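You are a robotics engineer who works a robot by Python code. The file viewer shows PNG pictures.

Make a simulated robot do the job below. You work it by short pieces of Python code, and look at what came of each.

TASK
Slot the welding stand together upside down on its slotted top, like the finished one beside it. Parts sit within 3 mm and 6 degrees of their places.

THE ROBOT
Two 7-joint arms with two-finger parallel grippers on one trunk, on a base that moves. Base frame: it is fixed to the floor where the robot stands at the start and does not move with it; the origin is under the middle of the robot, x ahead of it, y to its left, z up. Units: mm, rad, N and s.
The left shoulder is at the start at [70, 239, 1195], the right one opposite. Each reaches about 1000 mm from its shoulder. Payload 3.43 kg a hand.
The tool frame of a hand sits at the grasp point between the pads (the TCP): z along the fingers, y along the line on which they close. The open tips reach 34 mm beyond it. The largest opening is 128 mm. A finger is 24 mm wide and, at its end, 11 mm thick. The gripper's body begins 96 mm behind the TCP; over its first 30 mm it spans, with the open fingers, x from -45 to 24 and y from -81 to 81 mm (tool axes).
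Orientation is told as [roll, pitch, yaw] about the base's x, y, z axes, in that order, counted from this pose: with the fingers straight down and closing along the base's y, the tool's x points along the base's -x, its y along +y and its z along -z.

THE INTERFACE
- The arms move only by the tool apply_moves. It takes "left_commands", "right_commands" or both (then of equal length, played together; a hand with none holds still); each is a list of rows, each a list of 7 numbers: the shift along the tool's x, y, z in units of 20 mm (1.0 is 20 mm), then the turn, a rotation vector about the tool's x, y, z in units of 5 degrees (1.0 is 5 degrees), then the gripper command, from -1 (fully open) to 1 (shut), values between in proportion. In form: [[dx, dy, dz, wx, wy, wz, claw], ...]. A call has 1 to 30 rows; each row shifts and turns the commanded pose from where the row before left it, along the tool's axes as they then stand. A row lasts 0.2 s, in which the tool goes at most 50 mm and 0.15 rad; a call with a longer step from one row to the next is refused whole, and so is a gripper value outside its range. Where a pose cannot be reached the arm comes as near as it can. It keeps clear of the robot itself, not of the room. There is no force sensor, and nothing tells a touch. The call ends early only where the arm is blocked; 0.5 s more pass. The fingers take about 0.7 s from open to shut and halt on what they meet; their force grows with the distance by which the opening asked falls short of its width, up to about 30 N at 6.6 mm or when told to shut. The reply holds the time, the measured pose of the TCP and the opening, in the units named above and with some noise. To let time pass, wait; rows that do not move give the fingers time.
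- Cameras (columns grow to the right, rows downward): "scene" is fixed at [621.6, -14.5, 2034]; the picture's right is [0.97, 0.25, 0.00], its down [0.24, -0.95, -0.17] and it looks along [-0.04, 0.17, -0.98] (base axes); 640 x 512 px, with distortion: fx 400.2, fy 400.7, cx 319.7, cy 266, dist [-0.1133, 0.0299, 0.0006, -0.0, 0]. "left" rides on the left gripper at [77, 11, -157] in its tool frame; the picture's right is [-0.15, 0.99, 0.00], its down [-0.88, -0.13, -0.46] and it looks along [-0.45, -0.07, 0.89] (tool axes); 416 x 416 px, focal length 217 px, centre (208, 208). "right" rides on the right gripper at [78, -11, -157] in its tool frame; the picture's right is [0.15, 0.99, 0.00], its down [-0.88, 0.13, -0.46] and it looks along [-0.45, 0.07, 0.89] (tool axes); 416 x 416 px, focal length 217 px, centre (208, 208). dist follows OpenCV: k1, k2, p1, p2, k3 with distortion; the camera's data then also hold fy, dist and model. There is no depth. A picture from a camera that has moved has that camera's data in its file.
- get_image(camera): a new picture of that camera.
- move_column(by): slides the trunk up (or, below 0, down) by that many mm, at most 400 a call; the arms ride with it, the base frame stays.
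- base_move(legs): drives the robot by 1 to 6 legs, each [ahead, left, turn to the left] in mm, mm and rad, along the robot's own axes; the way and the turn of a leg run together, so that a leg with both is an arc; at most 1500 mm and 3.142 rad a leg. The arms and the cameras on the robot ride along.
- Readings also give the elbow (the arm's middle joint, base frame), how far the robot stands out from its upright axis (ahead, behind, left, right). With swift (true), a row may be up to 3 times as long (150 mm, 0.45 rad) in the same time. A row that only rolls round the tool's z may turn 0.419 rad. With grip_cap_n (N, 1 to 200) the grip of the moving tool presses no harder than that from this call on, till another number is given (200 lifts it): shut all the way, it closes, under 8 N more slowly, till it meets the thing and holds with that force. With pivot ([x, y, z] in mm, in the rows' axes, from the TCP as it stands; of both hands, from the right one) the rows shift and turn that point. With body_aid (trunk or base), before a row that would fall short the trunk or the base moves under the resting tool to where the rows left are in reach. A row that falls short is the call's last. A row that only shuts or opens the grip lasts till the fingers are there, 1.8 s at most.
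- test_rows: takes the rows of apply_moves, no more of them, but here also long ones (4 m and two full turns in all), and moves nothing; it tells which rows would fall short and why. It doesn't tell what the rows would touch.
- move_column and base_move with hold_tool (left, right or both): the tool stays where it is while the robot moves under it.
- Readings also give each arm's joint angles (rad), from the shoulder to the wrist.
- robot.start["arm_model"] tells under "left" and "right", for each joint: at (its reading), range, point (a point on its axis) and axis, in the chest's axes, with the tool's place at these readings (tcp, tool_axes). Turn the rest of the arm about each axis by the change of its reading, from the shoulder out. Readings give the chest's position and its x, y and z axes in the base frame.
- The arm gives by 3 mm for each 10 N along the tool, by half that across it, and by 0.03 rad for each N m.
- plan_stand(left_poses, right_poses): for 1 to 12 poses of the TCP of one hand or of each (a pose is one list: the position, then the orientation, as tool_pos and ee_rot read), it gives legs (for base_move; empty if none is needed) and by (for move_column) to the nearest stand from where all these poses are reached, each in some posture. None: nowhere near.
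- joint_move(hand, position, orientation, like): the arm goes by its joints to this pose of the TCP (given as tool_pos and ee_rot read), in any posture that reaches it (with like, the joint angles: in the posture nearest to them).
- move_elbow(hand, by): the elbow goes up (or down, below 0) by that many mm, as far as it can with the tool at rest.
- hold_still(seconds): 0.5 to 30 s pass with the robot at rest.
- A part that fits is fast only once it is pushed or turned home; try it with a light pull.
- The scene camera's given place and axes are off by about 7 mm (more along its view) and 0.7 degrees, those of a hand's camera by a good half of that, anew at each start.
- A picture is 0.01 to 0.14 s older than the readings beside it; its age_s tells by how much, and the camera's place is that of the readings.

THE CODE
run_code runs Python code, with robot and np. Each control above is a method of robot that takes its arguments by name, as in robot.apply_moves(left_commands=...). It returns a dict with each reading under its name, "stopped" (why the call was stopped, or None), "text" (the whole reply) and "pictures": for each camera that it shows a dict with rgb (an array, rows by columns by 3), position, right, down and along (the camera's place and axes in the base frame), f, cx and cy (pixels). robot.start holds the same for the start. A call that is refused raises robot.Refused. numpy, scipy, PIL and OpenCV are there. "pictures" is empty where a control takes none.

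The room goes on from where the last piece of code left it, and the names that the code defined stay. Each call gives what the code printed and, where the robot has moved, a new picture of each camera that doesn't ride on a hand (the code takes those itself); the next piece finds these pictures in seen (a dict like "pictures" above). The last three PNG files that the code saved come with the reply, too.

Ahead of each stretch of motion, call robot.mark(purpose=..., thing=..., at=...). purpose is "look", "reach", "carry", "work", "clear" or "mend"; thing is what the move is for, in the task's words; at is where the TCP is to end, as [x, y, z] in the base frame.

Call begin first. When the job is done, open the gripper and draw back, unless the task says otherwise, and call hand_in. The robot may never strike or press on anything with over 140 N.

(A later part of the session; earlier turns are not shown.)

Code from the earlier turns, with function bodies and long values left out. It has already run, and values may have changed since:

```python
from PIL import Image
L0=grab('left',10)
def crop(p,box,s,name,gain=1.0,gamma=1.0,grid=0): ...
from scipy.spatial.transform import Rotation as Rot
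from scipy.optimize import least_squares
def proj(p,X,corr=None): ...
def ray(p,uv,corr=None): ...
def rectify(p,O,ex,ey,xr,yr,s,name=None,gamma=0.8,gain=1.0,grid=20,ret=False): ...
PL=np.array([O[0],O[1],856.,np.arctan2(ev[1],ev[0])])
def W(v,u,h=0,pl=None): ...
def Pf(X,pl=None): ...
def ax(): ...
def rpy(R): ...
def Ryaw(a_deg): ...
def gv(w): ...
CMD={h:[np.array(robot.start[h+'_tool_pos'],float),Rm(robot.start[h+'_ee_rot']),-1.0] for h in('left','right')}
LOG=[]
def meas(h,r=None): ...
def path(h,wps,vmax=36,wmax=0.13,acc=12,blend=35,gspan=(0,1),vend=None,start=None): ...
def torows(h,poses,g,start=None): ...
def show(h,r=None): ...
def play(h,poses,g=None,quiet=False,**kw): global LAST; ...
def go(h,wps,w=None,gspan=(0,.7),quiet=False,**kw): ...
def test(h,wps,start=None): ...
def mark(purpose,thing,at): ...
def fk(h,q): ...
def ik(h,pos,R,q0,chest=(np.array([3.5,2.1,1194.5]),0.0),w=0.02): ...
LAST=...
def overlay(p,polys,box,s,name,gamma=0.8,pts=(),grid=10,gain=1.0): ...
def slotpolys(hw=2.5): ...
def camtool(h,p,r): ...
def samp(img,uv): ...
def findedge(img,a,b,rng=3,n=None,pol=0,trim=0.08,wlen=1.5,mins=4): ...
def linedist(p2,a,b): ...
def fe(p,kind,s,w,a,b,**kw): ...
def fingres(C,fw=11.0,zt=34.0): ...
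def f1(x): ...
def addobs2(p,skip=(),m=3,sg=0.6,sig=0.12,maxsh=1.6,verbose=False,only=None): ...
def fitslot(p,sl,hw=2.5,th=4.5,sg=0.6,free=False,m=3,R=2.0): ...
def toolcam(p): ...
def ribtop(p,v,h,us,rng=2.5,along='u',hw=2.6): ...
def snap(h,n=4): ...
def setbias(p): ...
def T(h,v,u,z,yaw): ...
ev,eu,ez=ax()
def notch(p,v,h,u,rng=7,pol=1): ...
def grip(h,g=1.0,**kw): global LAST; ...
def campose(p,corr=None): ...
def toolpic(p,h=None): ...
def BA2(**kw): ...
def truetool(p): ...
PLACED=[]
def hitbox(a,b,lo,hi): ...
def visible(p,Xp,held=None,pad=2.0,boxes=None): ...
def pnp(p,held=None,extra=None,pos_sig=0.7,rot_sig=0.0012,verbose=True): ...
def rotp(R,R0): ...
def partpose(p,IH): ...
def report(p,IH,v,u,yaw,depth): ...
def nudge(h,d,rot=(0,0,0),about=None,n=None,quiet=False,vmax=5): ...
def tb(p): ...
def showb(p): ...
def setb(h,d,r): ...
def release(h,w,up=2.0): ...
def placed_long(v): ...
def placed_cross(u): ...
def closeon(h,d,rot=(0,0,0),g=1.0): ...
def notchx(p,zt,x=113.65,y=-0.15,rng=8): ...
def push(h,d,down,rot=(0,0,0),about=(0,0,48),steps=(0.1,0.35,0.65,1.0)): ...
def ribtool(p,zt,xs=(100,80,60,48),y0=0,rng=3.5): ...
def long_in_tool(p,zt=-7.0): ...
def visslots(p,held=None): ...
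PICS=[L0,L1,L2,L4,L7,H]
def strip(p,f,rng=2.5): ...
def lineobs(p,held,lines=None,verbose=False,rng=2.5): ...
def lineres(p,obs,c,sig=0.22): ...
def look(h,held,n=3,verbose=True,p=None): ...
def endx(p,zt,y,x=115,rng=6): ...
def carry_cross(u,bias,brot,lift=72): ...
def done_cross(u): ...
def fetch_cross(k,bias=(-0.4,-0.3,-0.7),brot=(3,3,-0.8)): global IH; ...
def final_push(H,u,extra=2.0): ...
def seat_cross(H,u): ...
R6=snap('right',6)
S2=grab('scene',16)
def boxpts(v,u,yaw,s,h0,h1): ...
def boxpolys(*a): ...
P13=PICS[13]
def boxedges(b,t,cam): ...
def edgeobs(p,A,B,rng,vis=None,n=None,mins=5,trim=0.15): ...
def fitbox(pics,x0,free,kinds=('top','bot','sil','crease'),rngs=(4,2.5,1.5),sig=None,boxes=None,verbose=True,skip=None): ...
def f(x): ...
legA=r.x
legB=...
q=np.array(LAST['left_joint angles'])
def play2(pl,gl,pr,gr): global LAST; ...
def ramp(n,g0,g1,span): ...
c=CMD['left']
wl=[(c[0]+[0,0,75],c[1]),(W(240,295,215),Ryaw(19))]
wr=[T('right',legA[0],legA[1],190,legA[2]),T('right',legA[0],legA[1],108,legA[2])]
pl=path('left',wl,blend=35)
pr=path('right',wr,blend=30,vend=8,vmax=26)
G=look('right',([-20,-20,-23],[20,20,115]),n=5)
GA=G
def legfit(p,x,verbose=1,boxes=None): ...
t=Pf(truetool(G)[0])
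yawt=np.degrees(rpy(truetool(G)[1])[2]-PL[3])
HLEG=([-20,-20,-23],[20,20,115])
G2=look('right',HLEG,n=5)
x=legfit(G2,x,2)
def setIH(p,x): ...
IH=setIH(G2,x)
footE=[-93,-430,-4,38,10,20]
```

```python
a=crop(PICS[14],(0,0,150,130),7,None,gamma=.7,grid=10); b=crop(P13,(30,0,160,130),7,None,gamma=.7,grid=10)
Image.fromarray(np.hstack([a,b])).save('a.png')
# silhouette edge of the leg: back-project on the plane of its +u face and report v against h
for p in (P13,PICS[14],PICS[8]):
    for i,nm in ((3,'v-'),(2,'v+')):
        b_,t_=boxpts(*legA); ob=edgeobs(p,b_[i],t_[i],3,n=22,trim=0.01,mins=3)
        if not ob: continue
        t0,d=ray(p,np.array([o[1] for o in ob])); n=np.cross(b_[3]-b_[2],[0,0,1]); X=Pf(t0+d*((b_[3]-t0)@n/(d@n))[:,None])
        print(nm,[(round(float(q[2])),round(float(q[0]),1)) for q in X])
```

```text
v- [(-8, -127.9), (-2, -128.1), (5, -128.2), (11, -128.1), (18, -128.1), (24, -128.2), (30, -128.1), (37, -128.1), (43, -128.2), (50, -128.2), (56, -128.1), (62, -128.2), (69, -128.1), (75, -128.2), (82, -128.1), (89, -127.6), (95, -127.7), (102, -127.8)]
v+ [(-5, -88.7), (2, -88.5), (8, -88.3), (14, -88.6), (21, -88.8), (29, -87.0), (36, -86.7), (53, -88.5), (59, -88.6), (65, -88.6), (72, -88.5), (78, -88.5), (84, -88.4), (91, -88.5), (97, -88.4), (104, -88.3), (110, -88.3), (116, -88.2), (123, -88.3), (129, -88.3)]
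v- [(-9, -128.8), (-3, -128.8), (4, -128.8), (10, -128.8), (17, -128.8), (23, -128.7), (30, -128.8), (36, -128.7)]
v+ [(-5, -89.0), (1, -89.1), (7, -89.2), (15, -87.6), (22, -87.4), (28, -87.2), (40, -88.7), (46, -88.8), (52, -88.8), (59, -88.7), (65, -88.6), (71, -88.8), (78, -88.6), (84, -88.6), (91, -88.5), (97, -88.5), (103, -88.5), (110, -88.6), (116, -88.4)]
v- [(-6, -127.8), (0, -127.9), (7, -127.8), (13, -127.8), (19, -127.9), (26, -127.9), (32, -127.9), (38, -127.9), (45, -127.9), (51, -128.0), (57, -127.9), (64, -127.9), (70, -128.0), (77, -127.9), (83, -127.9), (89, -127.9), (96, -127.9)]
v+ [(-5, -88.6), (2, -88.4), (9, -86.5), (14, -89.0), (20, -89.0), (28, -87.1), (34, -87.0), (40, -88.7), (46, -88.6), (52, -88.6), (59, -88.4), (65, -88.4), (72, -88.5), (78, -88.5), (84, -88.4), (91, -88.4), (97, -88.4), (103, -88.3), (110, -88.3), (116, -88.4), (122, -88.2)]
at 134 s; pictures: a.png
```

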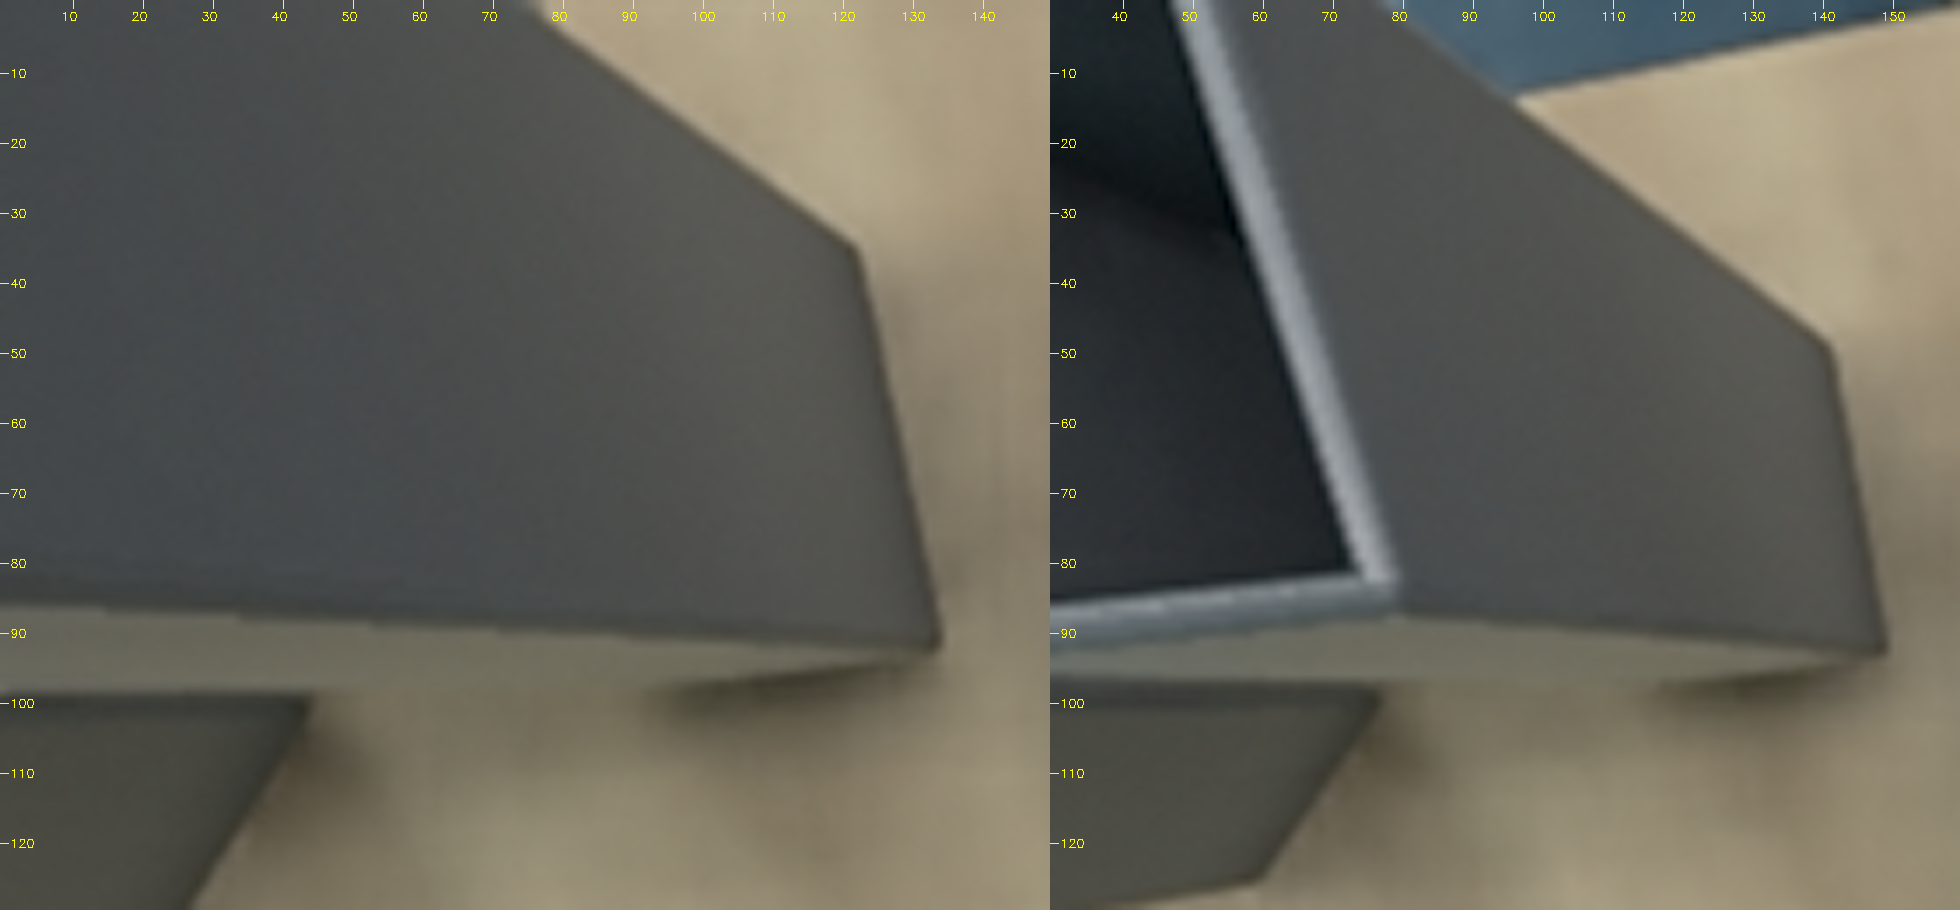

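```python
def edgeobs2(p,A,B,rng,vis,inside=None,bright_inside=None,n=None,mins=4,trim=0.15):
    L=np.linalg.norm(proj(p,A)-proj(p,B)); n=n or int(np.clip(L/5,3,10)); out=[]
    for s in np.linspace(trim,1-trim,n):
        X=A+(B-A)*s; c=proj(p,X); e=proj(p,A+(B-A)*(s+0.01))-c; e/=np.linalg.norm(e)
        if c.min()<4 or c[0]>p['rgb'].shape[1]-5 or c[1]>p['rgb'].shape[0]-5: continue
        if not vis(X): continue
        pol=0
        if bright_inside is not None:
            pol=1 if (proj(p,inside)-c)@np.array([-e[1],e[0]])>0 else -1
            if not bright_inside: pol=-pol
        q=findedge(p['rgb'],c-e,c+e,rng=rng,n=1,trim=0.5,mins=mins,pol=pol)
        if len(q): out.append((s,q[0]))
    return out
def tube_geo(x):  # v,u,yaw,side,h0,h1,wall
    b,t=boxpts(*x[:6]); _,ti=boxpts(x[0],x[1],x[2],x[3]-2*x[6],x[4],x[5]); return b,t,ti
def seg(geo,kind,i):
    b,t,ti=geo; j=(i+1)%4
    return (t[i],t[j]) if kind=='top' else (ti[i],ti[j]) if kind=='in' else (b[i],b[j]) if kind=='bot' else (b[i],t[i])
def fittube(pics,x0,free,geo=tube_geo,rngs=(3,2,1.5),sig=None,kinds=('top','in','bot','sil'),boxes=None,verbose=1,vis=None,ret=False):
    x=np.array(x0,float); sig=np.array(sig if sig is not None else [5,5,5,1,3,5,1]+[1]*4,float); free=list(free)
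    for rng in rngs:
        O_=[]
        for p in pics:
            g=geo(x); cam=campose(p)[0]; c=g[1].mean(0)
            vv=(lambda X,p=p:vis(p,X)) if vis else (lambda X,p=p:visible(p,Pf(X),None,pad=1.0,boxes=boxes)[0])
            for A,B,kind,i,f in boxedges(g[0],g[1],cam):
                if kind=='top':
                    if f>0.05 and 'top' in kinds: O_+=[(p,'top',i,s,q) for s,q in edgeobs2(p,A,B,rng,vv,c,True)]
                    if 'in' in kinds: O_+=[(p,'in',i,s,q) for s,q in edgeobs2(p,*seg(g,'in',i),rng,vv,c,False)]
                elif kind in kinds: O_+=[(p,kind,i,s,q) for s,q in edgeobs2(p,A,B,rng,vv,mins=6)]
        def res(z):
            y=x.copy(); y[free]=z; g=geo(y); r=[]
            for p,kind,i,s,q in O_:
                A,B=seg(g,kind,i); a,c=proj(p,np.array([A+(B-A)*(s-.05),A+(B-A)*(s+.05)])); r.append(linedist(q,a,c)/0.3)
            r=np.array(r); res.r=r*.3; r=np.sign(r)*np.sqrt(2*np.log1p(r*r/2))
            return np.r_[r,(z-np.array(x0,float)[free])/sig[free]]
        r=least_squares(res,x[free]); x[free]=r.x; res(r.x)
    if verbose:
        print('tube',x,'n',len(O_),'med',np.median(np.abs(res.r)).round(2))
        if verbose>1:
            for k in sorted({([id(q) for q in pics].index(id(o[0])),o[1],o[2]) for o in O_}):
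                e=np.array([e for o,e in zip(O_,res.r) if ([id(q) for q in pics].index(id(o[0])),o[1],o[2])==k]); print(k,len(e),np.median(e).round(2),e.std().round(2))
    return x
xa=fittube([P13,PICS[14],PICS[8],G,R6],[-109.2,-229.8,-3.4,40,-4,128,2.5],range(7),verbose=2)
xg=fittube([G2],xa,range(3),verbose=2)
a=overlay(G2,boxpolys(*xg[:6])+[tube_geo(xg)[2]],(160,130,270,260),8,None,grid=10,gamma=.7)
b=overlay(P13,boxpolys(*xa[:6])+[tube_geo(xa)[2]],(0,0,160,130),8,None,grid=10,gamma=.7)[:,:1100]
Image.fromarray(np.hstack([a,b])).save('a.png')
```

```text
tube [-108.91 -228.5    -2.66   38.69   -7.    132.29    2.3 ] n 197 med 0.25
(0, 'bot', 1) 7 -0.07 0.13
(0, 'bot', 2) 9 -0.34 0.08
(0, 'in', 1) 10 0.05 0.26
(0, 'in', 2) 9 0.06 0.06
(0, 'sil', 1) 5 -0.21 0.11
(0, 'sil', 3) 9 -0.24 0.26
(0, 'top', 1) 2 -1.16 0.14
(0, 'top', 2) 8 0.05 0.2
(1, 'bot', 1) 8 -0.19 0.18
(1, 'bot', 2) 10 0.55 0.14
(1, 'sil', 1) 2 0.34 0.05
(1, 'sil', 3) 4 0.63 0.04
(2, 'bot', 1) 4 0.43 0.2
(2, 'bot', 2) 8 -0.14 0.08
(2, 'sil', 1) 4 -0.19 0.07
(2, 'sil', 3) 9 0.04 0.13
(3, 'bot', 3) 6 0.33 0.09
(3, 'in', 0) 8 -0.24 0.37
(3, 'in', 1) 2 1.34 0.01
(3, 'in', 2) 4 0.23 0.08
(3, 'in', 3) 10 -0.14 0.11
(3, 'sil', 0) 2 0.34 0.01
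(3, 'sil', 3) 10 0.5 0.52
(3, 'top', 3) 10 0.13 0.11
(4, 'bot', 2) 3 -0.05 0.08
(4, 'bot', 3) 3 0.03 0.03
(4, 'in', 0) 3 0.74 0.12
(4, 'in', 1) 3 -0.01 0.31
(4, 'in', 2) 3 -0.52 0.07
(4, 'in', 3) 4 -0.7 0.12
(4, 'sil', 0) 6 -0.07 0.15
(4, 'sil', 2) 6 0.37 0.09
(4, 'top', 2) 2 0.69 0.01
(4, 'top', 3) 4 0.83 0.05
tube [-108.91 -229.02   -2.68   38.69   -7.    132.29    2.3 ] n 43 med 0.24
(0, 'bot', 3) 6 0.36 0.15
(0, 'in', 0) 7 -0.4 0.52
(0, 'in', 2) 2 0.61 0.53
(0, 'in', 3) 10 -0.15 0.13
(0, 'sil', 0) 1 1.24 0.0
(0, 'sil', 3) 7 0.73 0.07
(0, 'top', 3) 10 0.08 0.11
at 134 s; pictures: a.png
```

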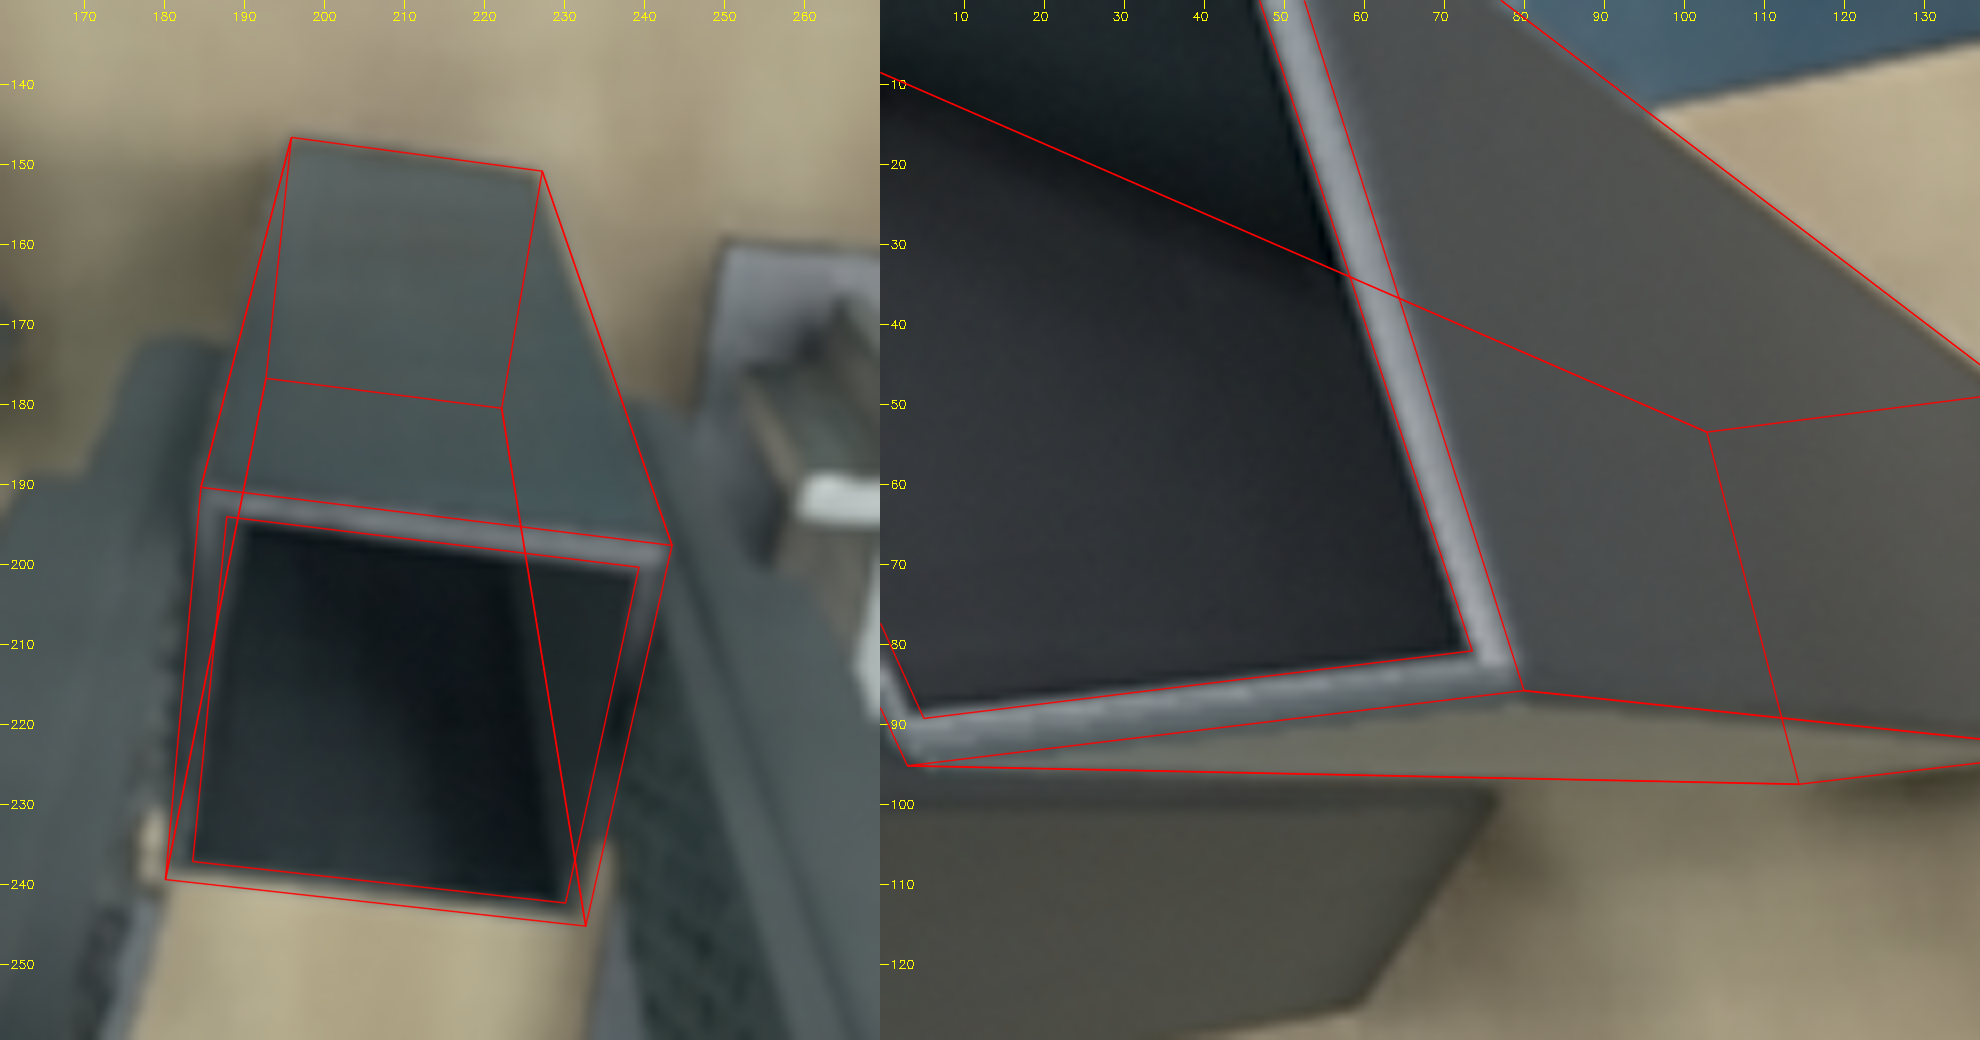

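```python
def tube_geo2(x):  # v,u,yaw,side,h0,h1,wall,bottom side
    b,_=boxpts(x[0],x[1],x[2],x[7],x[4],x[5]); _,t=boxpts(*x[:6]); _,ti=boxpts(x[0],x[1],x[2],x[3]-2*x[6],x[4],x[5]); return b,t,ti
for pics in ([P13,PICS[14],PICS[8],G,R6],[P13,G]):
    xa=fittube(pics,[-109.2,-229,-3,39.5,-6,132,2.5,39],range(8),geo=tube_geo2,verbose=2,sig=[5,5,5,3,.5,5,1,3])
xg=fittube([G2],xa,[0,1,2,3,7],geo=tube_geo2,verbose=2,sig=[5,5,5,3,.5,5,1,3])
```

```text
tube [-108.91 -228.47   -2.77   38.92   -6.86  132.53    2.35   38.56] n 201 med 0.22
(0, 'bot', 1) 6 0.05 0.12
(0, 'bot', 2) 9 -0.28 0.06
(0, 'in', 1) 10 -0.05 0.23
(0, 'in', 2) 9 0.12 0.06
(0, 'sil', 1) 5 -0.19 0.1
(0, 'sil', 3) 9 -0.32 0.35
(0, 'top', 1) 2 -1.29 0.06
(0, 'top', 2) 8 -0.02 0.21
(1, 'bot', 1) 8 -0.08 0.16
(1, 'bot', 2) 10 0.64 0.12
(1, 'sil', 1) 2 0.32 0.03
(1, 'sil', 3) 4 0.65 0.01
(2, 'bot', 1) 3 0.67 0.24
(2, 'bot', 2) 8 -0.06 0.07
(2, 'sil', 1) 4 -0.23 0.06
(2, 'sil', 3) 9 0.02 0.07
(3, 'bot', 3) 6 0.41 0.07
(3, 'in', 0) 8 -0.27 0.35
(3, 'in', 1) 8 1.32 0.04
(3, 'in', 2) 4 -0.04 0.1
(3, 'in', 3) 10 -0.06 0.09
(3, 'sil', 0) 2 0.32 0.03
(3, 'sil', 3) 10 0.53 0.46
(3, 'top', 3) 10 0.12 0.13
(4, 'bot', 2) 3 -0.01 0.09
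(4, 'bot', 3) 3 0.09 0.02
(4, 'in', 0) 3 0.7 0.12
(4, 'in', 1) 3 -0.11 0.3
(4, 'in', 2) 3 -0.54 0.09
(4, 'in', 3) 4 -0.66 0.11
(4, 'sil', 0) 6 -0.04 0.17
(4, 'sil', 2) 6 0.39 0.1
(4, 'top', 2) 2 0.63 0.02
(4, 'top', 3) 4 0.83 0.04
tube [-108.87 -228.48   -2.69   38.86   -6.4   132.44    2.33   38.34] n 116 med 0.17
(0, 'bot', 1) 6 0.14 0.13
(0, 'bot', 2) 9 -0.05 0.08
(0, 'in', 1) 10 -0.12 0.25
(0, 'in', 2) 9 0.09 0.05
(0, 'sil', 1) 5 -0.2 0.11
(0, 'sil', 3) 9 -0.11 0.35
(0, 'top', 1) 2 -1.26 0.05
(0, 'top', 2) 8 0.0 0.2
(1, 'bot', 3) 6 0.62 0.08
(1, 'in', 0) 8 -0.26 0.36
(1, 'in', 1) 8 1.36 0.05
(1, 'in', 2) 4 0.06 0.1
(1, 'in', 3) 10 -0.05 0.11
(1, 'sil', 0) 2 0.33 0.04
(1, 'sil', 3) 10 0.39 0.46
(1, 'top', 3) 10 0.16 0.12
tube [-108.14 -227.92   -3.36   40.22   -6.4   132.44    2.33   41.11] n 44 med 0.09
(0, 'bot', 3) 6 0.04 0.08
(0, 'in', 0) 9 0.05 0.51
(0, 'in', 1) 9 -0.01 0.14
(0, 'in', 3) 10 -0.06 0.06
(0, 'top', 3) 10 0.03 0.21
at 134 s; pictures: none, as the robot has not moved
```

```python
def leg_in_tool(p,zb,xn=19.5,y0=0.0,verbose=True):
    q=toolpic(p); yes=lambda X:True
    for it in range(2):
        ob=edgeobs2(q,np.array([xn,y0-19.5,zb]),np.array([xn,y0+19.5,zb]),3 if it==0 else 2,yes,n=9,trim=0.12,mins=3)
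        t,d=ray(q,np.array([o[1] for o in ob])); B=t+d*((zb-t[2])/d[:,2:3]); xn=np.median(B[:,0]); sl=np.polyfit(B[:,1],B[:,0],1)[0]
        ys=[]
        for s in(-1,1):
            ob=edgeobs2(q,np.array([xn,y0+s*19.5,zb-4]),np.array([xn,y0+s*19.5,zb-60]),3 if it==0 else 2,yes,n=8,trim=0.0,mins=3)
            if len(ob)<2: ys.append(np.nan); continue
            t,d=ray(q,np.array([o[1] for o in ob])); S_=t+d*((xn-t[0])/d[:,0:1]); ys.append(np.median(S_[:,1]))
            if verbose and it==1: print('  side',s,S_[:,1])
        if not np.isnan(ys).any(): y0=np.mean(ys)
    if verbose: print('  bottom',B[:,0],'slope mrad',round(sl*1000,1))
    return xn,y0,ys[1]-ys[0]
t3,R3=truetool(G2); zb=Pf(t3)[2]+6
print(leg_in_tool(G2,zb)); print('bottom centre by two views',R3.T@(W(-108.95,-229.3,-6)-t3))
xn,yb,wd=leg_in_tool(G2,zb,verbose=False)
e=rotp(R3,Ryaw(-3.5)); print(e)
def leg_IH(xn,yb,zb,pitch,half=19.4,length=139):
    Rr=Rot.from_rotvec([0,-pitch/1000,0]).as_matrix(); return [np.array([xn-half,yb,zb])-Rr[:,2]*length,Rr]
IH=leg_IH(xn,yb,zb,e[1]); print(IH[0])
POCK={1:(-77.0,-136.9),2:(77.05,-136.9),3:(-77.0,136.65),4:(77.05,136.65)}
def tcp_for(IH,v,u,hb,yaw,length):
    R=Ryaw(yaw)@IH[1].T; b=IH[0]+IH[1][:,2]*length; return Pf(W(v,u,hb)-R@b),R
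pv,pu=POCK[1]; tp,Rp=tcp_for(IH,pv,pu,54,0,139); print(tp)
setb('right',[-0.8,-2.2,0],[0,1,0]); c=CMD['right']
wps=[(c[0]+[0,0,74],c[1]),T('right',tp[0],tp[1],tp[2]+14,Rp),T('right',*tp,Rp)]
test('right',wps)
mark('carry','leg',W(pv,pu,115))
go('right',wps,blend=10,vend=5,acc=10,vmax=28)
H=look('right',HLEG,n=5); showb(H); print(leg_in_tool(H,zb)); d,rr=report(H,IH,pv,pu,0,139)
def partpolys(p,IH,s,length):
    c,R=partpose(p,IH); q=np.array([[-1,-1,0],[1,-1,0],[1,1,0],[-1,1,0]])*s/2; t=c+q@R.T; b=t+R[:,2]*length
    return [t,b]+[np.array([t[i],b[i]]) for i in range(4)]
def pockpoly(k,h=50,s=41.3): return boxpts(*POCK[k],0,s,h,h)[0]
overlay(H,partpolys(H,IH,40,139)+[pockpoly(1)],(120,110,330,280),6,'a.png',grid=10);
```

```text
side -1 [-19.16 -19.34 -19.51 -19.41 -19.77 -19.83 -19.74]
  side 1 [18.6  18.75 18.74 18.67 18.67 18.74 18.76 18.78]
  bottom [19.15 19.16 19.09 19.31 19.19 19.23 19.1  19.13 19.09] slope mrad -1.9
(np.float64(19.15299623363449), np.float64(-0.38527015818779375), np.float64(38.25101944703893))
bottom centre by two views [ -0.78   0.43 115.37]
[-0.33  2.15  0.19]
[  0.05  -0.39 -23.63]
[ -77.   -136.51  169.37]
every row is in reach
right t=137.0 vuh=[ -77.45 -132.9   170.91] rp=[0. 1.] yaw=-0.04 w=39.7 | meas-cmd [-1.25  1.42  1.54] rot(mrad) [-0.   -0.15 -0.62] stop=None
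pnp slots [] rms 0.61 dc [-1.6  -1.03 -0.51 -1.05  0.19  0.29]
lines [('u', -100.15, 8, -100.05), ('u', -53.95, 3, -53.83), ('u', 53.9, 1, 53.71), ('v', -113.6, 1, -113.8), ('v', -37.9, 3, -37.83), ('v', 113.2, 3, 113.53), ('v', 160.05, 3, 159.57), ('v', 37.85, 7, 38.18)]
true [ -77.1  -135.71  170.76] bias [-0.91 -1.4   1.39] [-0.4   0.55 -0.31]
  side -1 [-22.34 -21.71 -21.37 -21.02 -20.05 -19.21 -19.15 -19.23]
  side 1 [17.71 17.62 17.61 17.5  17.51 17.86 18.05 18.12]
  bottom [20.84 20.68 20.77 20.63 20.7  20.72 20.63 20.76 20.62] slope mrad -3.6
(np.float64(20.70147912081388), np.float64(-1.4366108217519002), np.float64(38.19633373467103))
part bottom off [-0.05  0.76 55.39] top [ -77.12 -136.09  194.39] rot mrad [-0.4  -0.45 -0.31]
at 137 s; pictures: scene, a.png
```

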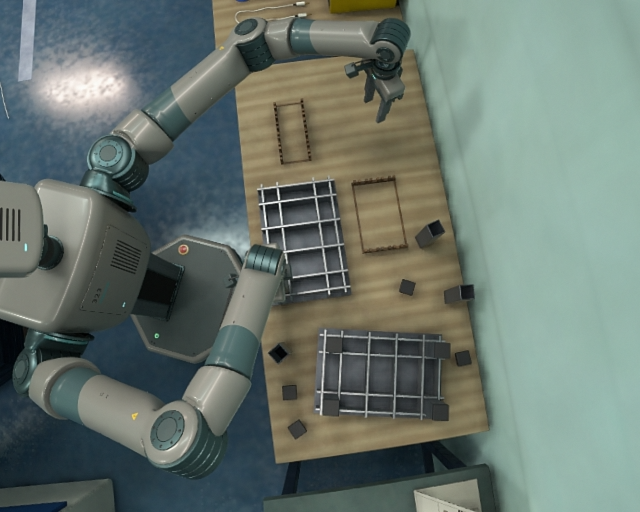

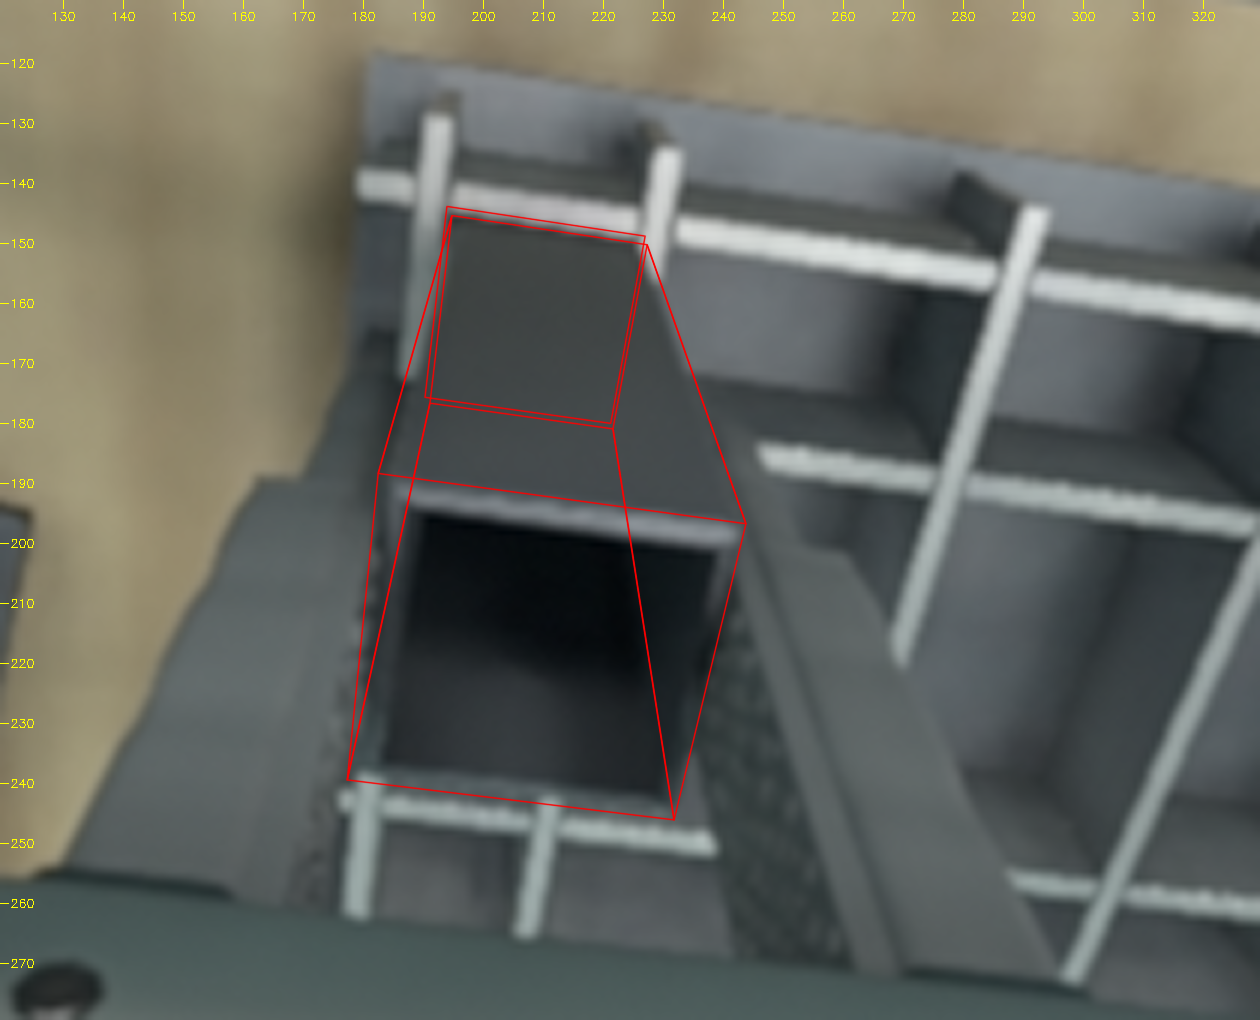

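```python
IH=leg_IH(xn,yb,zb,e[1],half=19.25)
d,rr=report(H,IH,pv,pu,0,139)
mark('work','leg',W(pv,pu,115))
nudge('right',[-d[0]*.8,-d[1]*.8,-(d[2]-52.0)])
H=look('right',HLEG,n=5); showb(H); d,rr=report(H,IH,pv,pu,0,139)
overlay(H,[],(165,120,265,200),11,'a.png',grid=10);
```

```text
part bottom off [-0.2   0.76 55.39] top [ -77.27 -136.09  194.39] rot mrad [-0.4  -0.45 -0.31]
right t=137.6 vuh=[ -77.18 -136.24  167.61] rp=[-2.  3.] yaw=-0.04 w=39.7 | meas-cmd [-1.15 -1.32  1.64] rot(mrad) [-2.    1.85 -0.61] stop=None
pnp slots [] rms 0.52 dc [-2.17 -0.73 -0.39 -0.4   0.67  0.01]
lines [('u', -100.15, 8, -100.14), ('u', -53.95, 1, -53.92), ('u', 53.9, 3, 53.89), ('v', -113.6, 1, -113.73), ('v', -37.9, 3, -37.76), ('v', 160.05, 1, 159.76), ('v', 37.85, 7, 38.39)]
true [ -76.64 -136.76  166.75] bias [-0.6  -1.84  0.78] [ 1.9   2.63 -0.  ]
part bottom off [ 0.02 -0.02 51.38] top [ -76.75 -137.19  190.38] rot mrad [ 1.9   1.63 -0.  ]
at 138 s; pictures: scene, a.png
```

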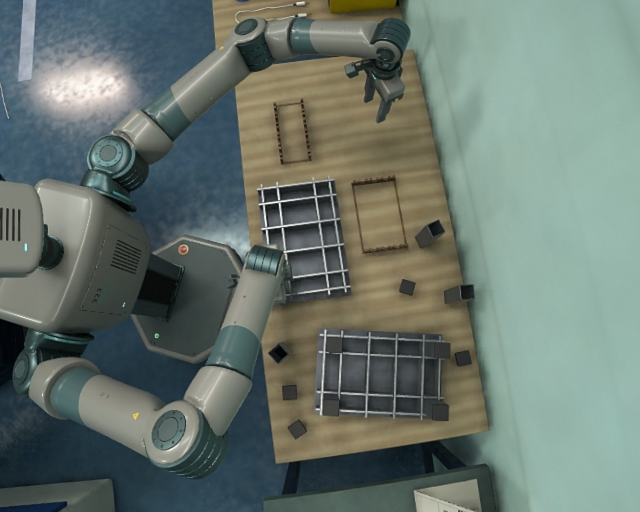

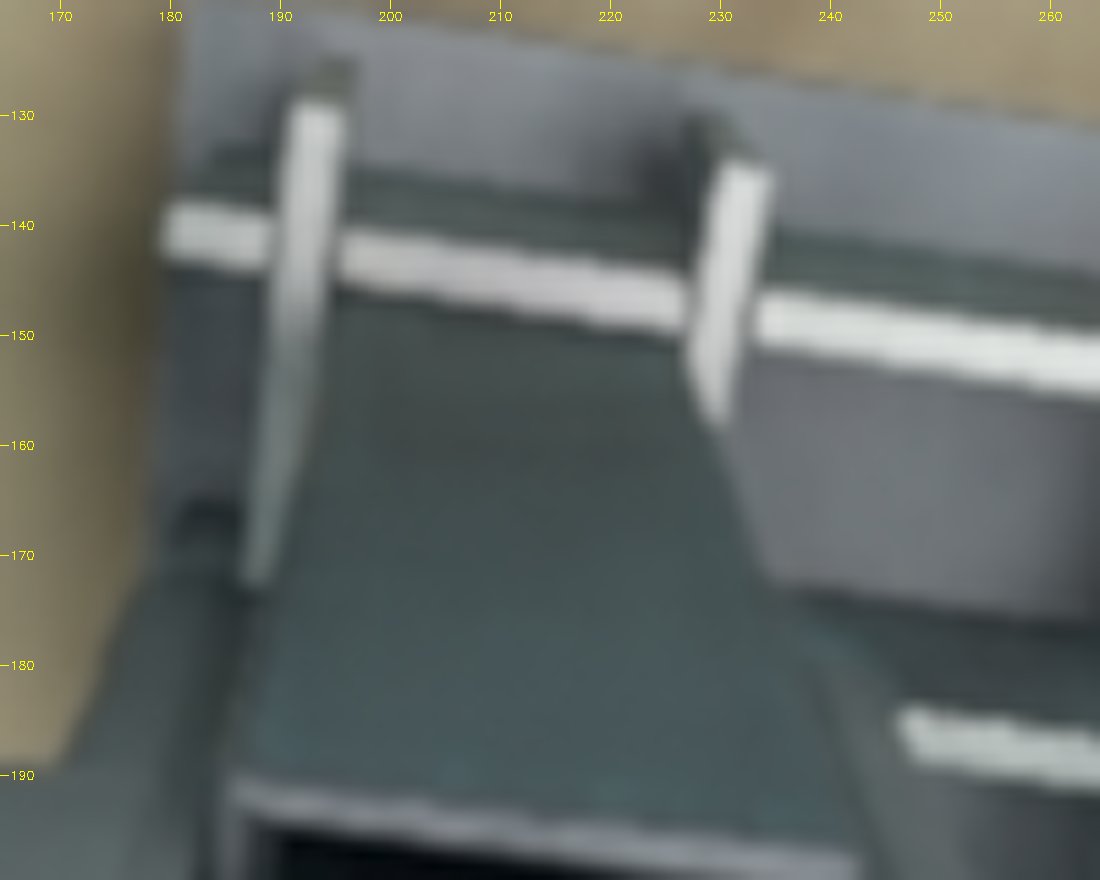

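```python
push('right',[0,0],7.5,steps=(0.25,0.6,1.0))
H=look('right',HLEG,n=4); showb(H); d,rr=report(H,IH,pv,pu,0,139)
overlay(H,[],(150,110,280,260),7,'a.png',grid=10);
```

```text
right t=138.5 vuh=[ -75.97 -135.65  160.01] rp=[-2.  3.] yaw=-0.15 w=39.7 | meas-cmd [ 0.06 -0.73  1.54] rot(mrad) [-2.    1.85 -2.61] stop=None
pnp slots [] rms 0.43 dc [-0.53 -0.24 -0.2  -0.31 -1.04  0.69]
lines [('u', -100.15, 9, -100.12), ('u', -53.95, 3, -53.91), ('u', 53.9, 2, 53.83), ('v', -37.9, 3, -37.92), ('v', 37.85, 5, 37.9)]
true [ -76.38 -136.76  159.66] bias [-0.34 -1.84  1.19] [-1.91  2.74 -0.4 ]
part bottom off [ 0.27 -0.46 44.29] top [ -76.49 -137.1   183.29] rot mrad [-1.91  1.74 -0.4 ]
at 139 s; pictures: scene, a.png
```

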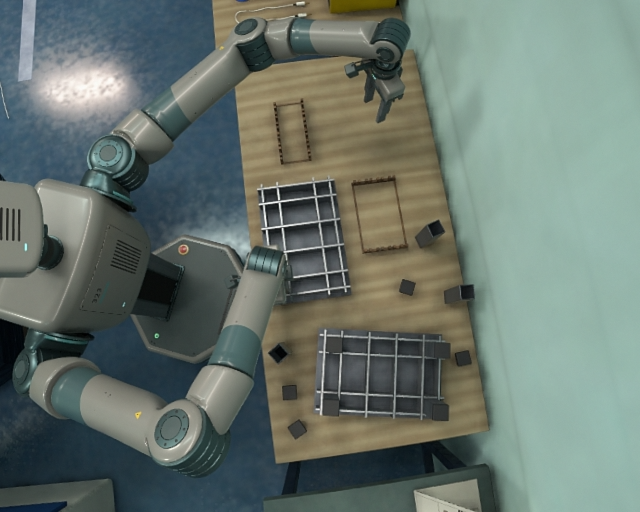

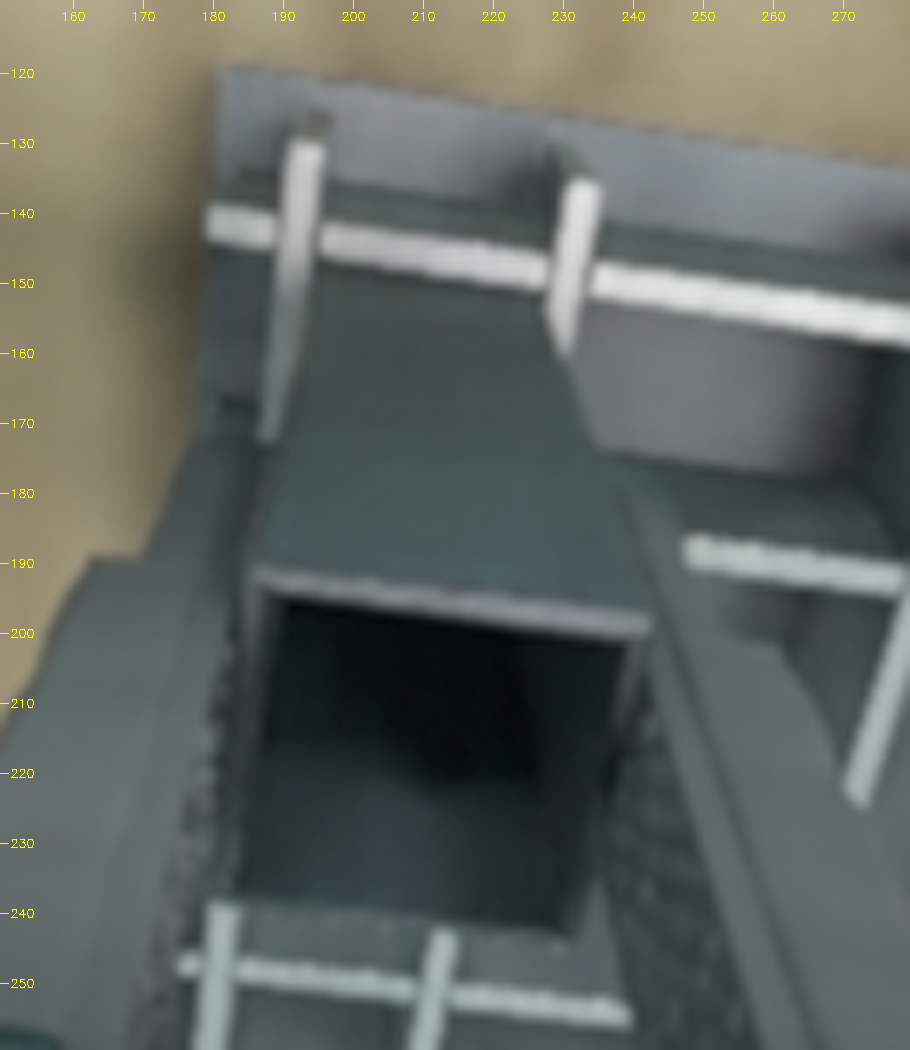

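```python
push('right',[-0.3,0],d[2]+2.2,steps=(0.1,0.28,0.48,0.68,0.84,0.94,1.0))
H=look('right',HLEG,n=4); showb(H); d,rr=report(H,IH,pv,pu,0,139); HA=H
x1=fittube([H],[pv,pu,0,38.8,0,139,2.3],[0,1,2,5],kinds=('top','in'),verbose=2)
overlay(H,[],(150,110,280,260),7,'a.png',grid=10);
# leg B from the earlier right picture
legB=fittube([GA],[-99.1,-313.8,38,38.8,-6.5,132.4,2.3],range(3),verbose=2,boxes=[([-130,-251,-6],[-87,-209,131])])
```

```text
right t=140.4 vuh=[ -77.06 -136.72  118.71] rp=[0. 1.] yaw=-0.15 w=39.7 | meas-cmd [-0.72 -1.8   6.73] rot(mrad) [-0.   -0.15 -2.62] stop=None
pnp slots [] rms 0.44 dc [-0.42 -1.2   0.65 -0.5   0.49 -0.53]
lines [('u', -100.15, 7, -100.14), ('u', -53.95, 4, -53.92), ('v', -113.6, 1, -113.78), ('v', -37.9, 3, -37.76), ('v', 113.2, 2, 113.05), ('v', 37.85, 6, 38.07)]
true [ -77.24 -137.26  117.78] bias [-0.9  -2.33  5.8 ] [ 0.35 -0.96 -1.54]
part bottom off [-0.17 -0.7   2.41] top [ -77.44 -137.65  141.41] rot mrad [ 0.35 -1.96 -1.54]
tube [ -76.97 -136.73    0.39   38.8     0.    141.22    2.3 ] n 36 med 0.15
(0, 'in', 0) 5 -0.17 0.3
(0, 'in', 1) 8 0.05 0.3
(0, 'in', 2) 3 -0.12 0.05
(0, 'in', 3) 10 -0.11 0.14
(0, 'top', 3) 10 0.21 0.15
tube [ -98.45 -314.68   34.87   38.8    -6.5   132.4     2.3 ] n 53 med 0.19
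(0, 'bot', 2) 6 0.22 0.2
(0, 'bot', 3) 4 0.04 0.78
(0, 'in', 0) 10 0.03 0.19
(0, 'in', 1) 1 0.55 0.0
(0, 'in', 2) 8 -0.15 0.07
(0, 'in', 3) 8 -0.11 0.11
(0, 'sil', 0) 9 0.28 0.22
(0, 'top', 2) 7 0.55 0.27
at 140 s; pictures: scene, a.png
```

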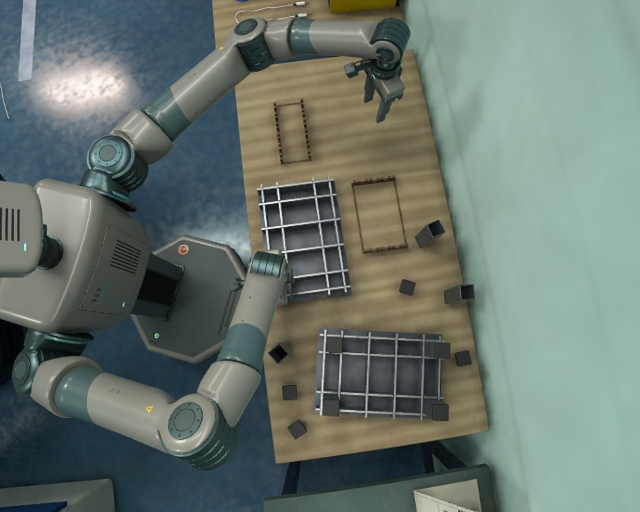

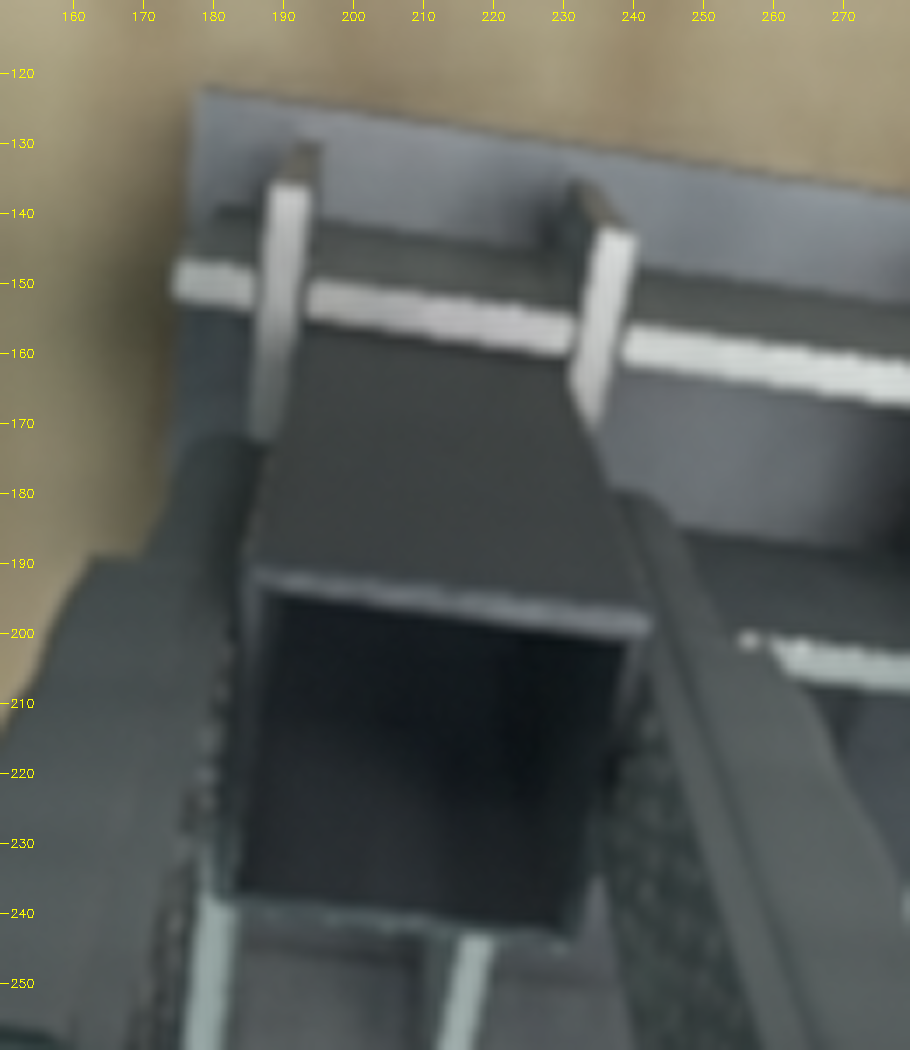

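```python
ims=[rectify(PICS[7],W(0,180),ev,ez,(-130,-20),(-16,8),14,gamma=0.7,grid=4),rectify(PICS[9],W(0,180),ev,ez,(-130,-20),(-16,8),14,gamma=0.7,grid=4),rectify(L0,W(0,180),ev,ez,(-130,-20),(-16,8),14,gamma=0.7,grid=4),rectify(GA,W(-120,0),eu,ez,(-190,-80),(-16,8),14,gamma=0.7,grid=4)]
Image.fromarray(np.vstack(ims)).save('a.png')
```

```text
at 140 s; pictures: a.png
```

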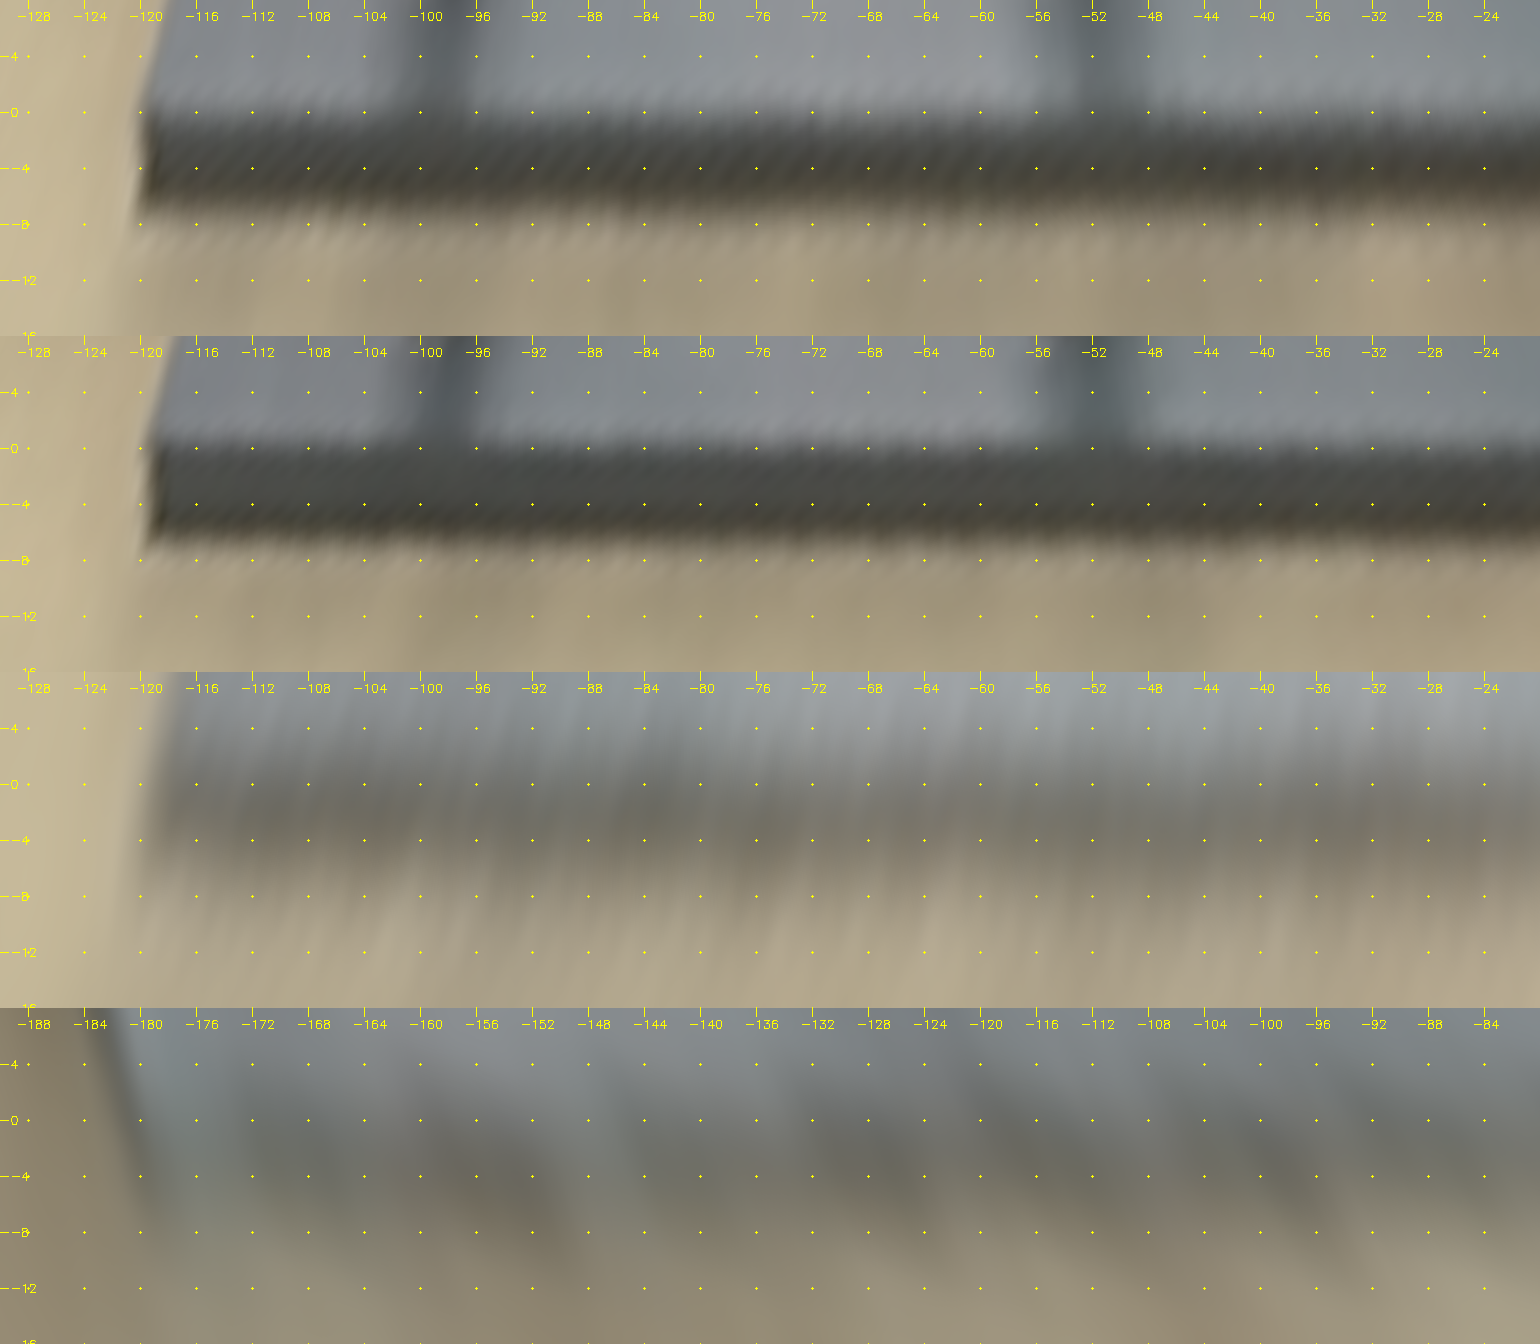

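```python
TAB=-7.0
def placed_leg(k): PLACED.append(([POCK[k][0]-20,POCK[k][1]-20,0],[POCK[k][0]+20,POCK[k][1]+20,140]))
mark('clear','leg',W(pv,pu,190))
release('right',58,up=4.5); placed_leg(1)
setb('right',[-1.0,-2.3,0],[0,0,0]); c=CMD['right']
wps=[(c[0]+[0,0,80],c[1]),T('right',legB[0],legB[1],192,35.5),T('right',legB[0],legB[1],109,35.5)]
test('right',wps)
mark('reach','leg',W(legB[0],legB[1],109))
go('right',wps,blend=20,vend=8)
G=look('right',HLEG,n=5); showb(G); GB=G
x=fittube([G],[*legB[:3],38.8,TAB,132.6,2.3],range(3),verbose=2); xb=legfit(G,[*x[:3],38.2,TAB,132.6],2)
overlay(G,boxpolys(*x[:6])+boxpolys(*POCK[1],0,40,50,140),(0,0,416,300),3,'a.png',grid=20);
```

```text
every row is in reach
right t=144.1 vuh=[ -99.33 -315.42  110.51] rp=[0. 2.] yaw=35.66 w=57.9 | meas-cmd [-1.88 -3.04  1.51] rot(mrad) [-1.16  1.63  2.79] stop=None
pnp slots [] rms nan dc [0. 0. 0. 0. 0. 0.]
lines []
true [ -98.5  -312.07  110.53] bias [-1.05  0.31  1.53] [-1.29  0.23  3.05]
tube [ -98.59 -312.01   36.45   38.8    -7.    132.6     2.3 ] n 59 med 0.3
(0, 'bot', 3) 6 0.34 0.15
(0, 'in', 0) 6 -0.77 0.42
(0, 'in', 1) 9 1.24 0.25
(0, 'in', 2) 4 0.36 0.14
(0, 'in', 3) 10 0.03 0.14
(0, 'sil', 0) 5 0.1 0.14
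(0, 'sil', 3) 9 0.55 0.18
(0, 'top', 3) 10 0.09 0.16
box [ -98.83 -312.94   35.54   38.2    -7.    132.6 ] n 22 med 0.14
('right', 'bot', 3) [-0.  -0.   0.1 -0.1 -0.   0.1]
('right', 'sil', 0) [ 0.3  0.   0.2 -0.2 -0.2  0.1 -0.1]
('right', 'sil', 3) [ 0.3  0.3  0.3  0.2  0.  -0.1 -0.2 -0.3 -0.3]
at 144 s; pictures: scene, a.png
```

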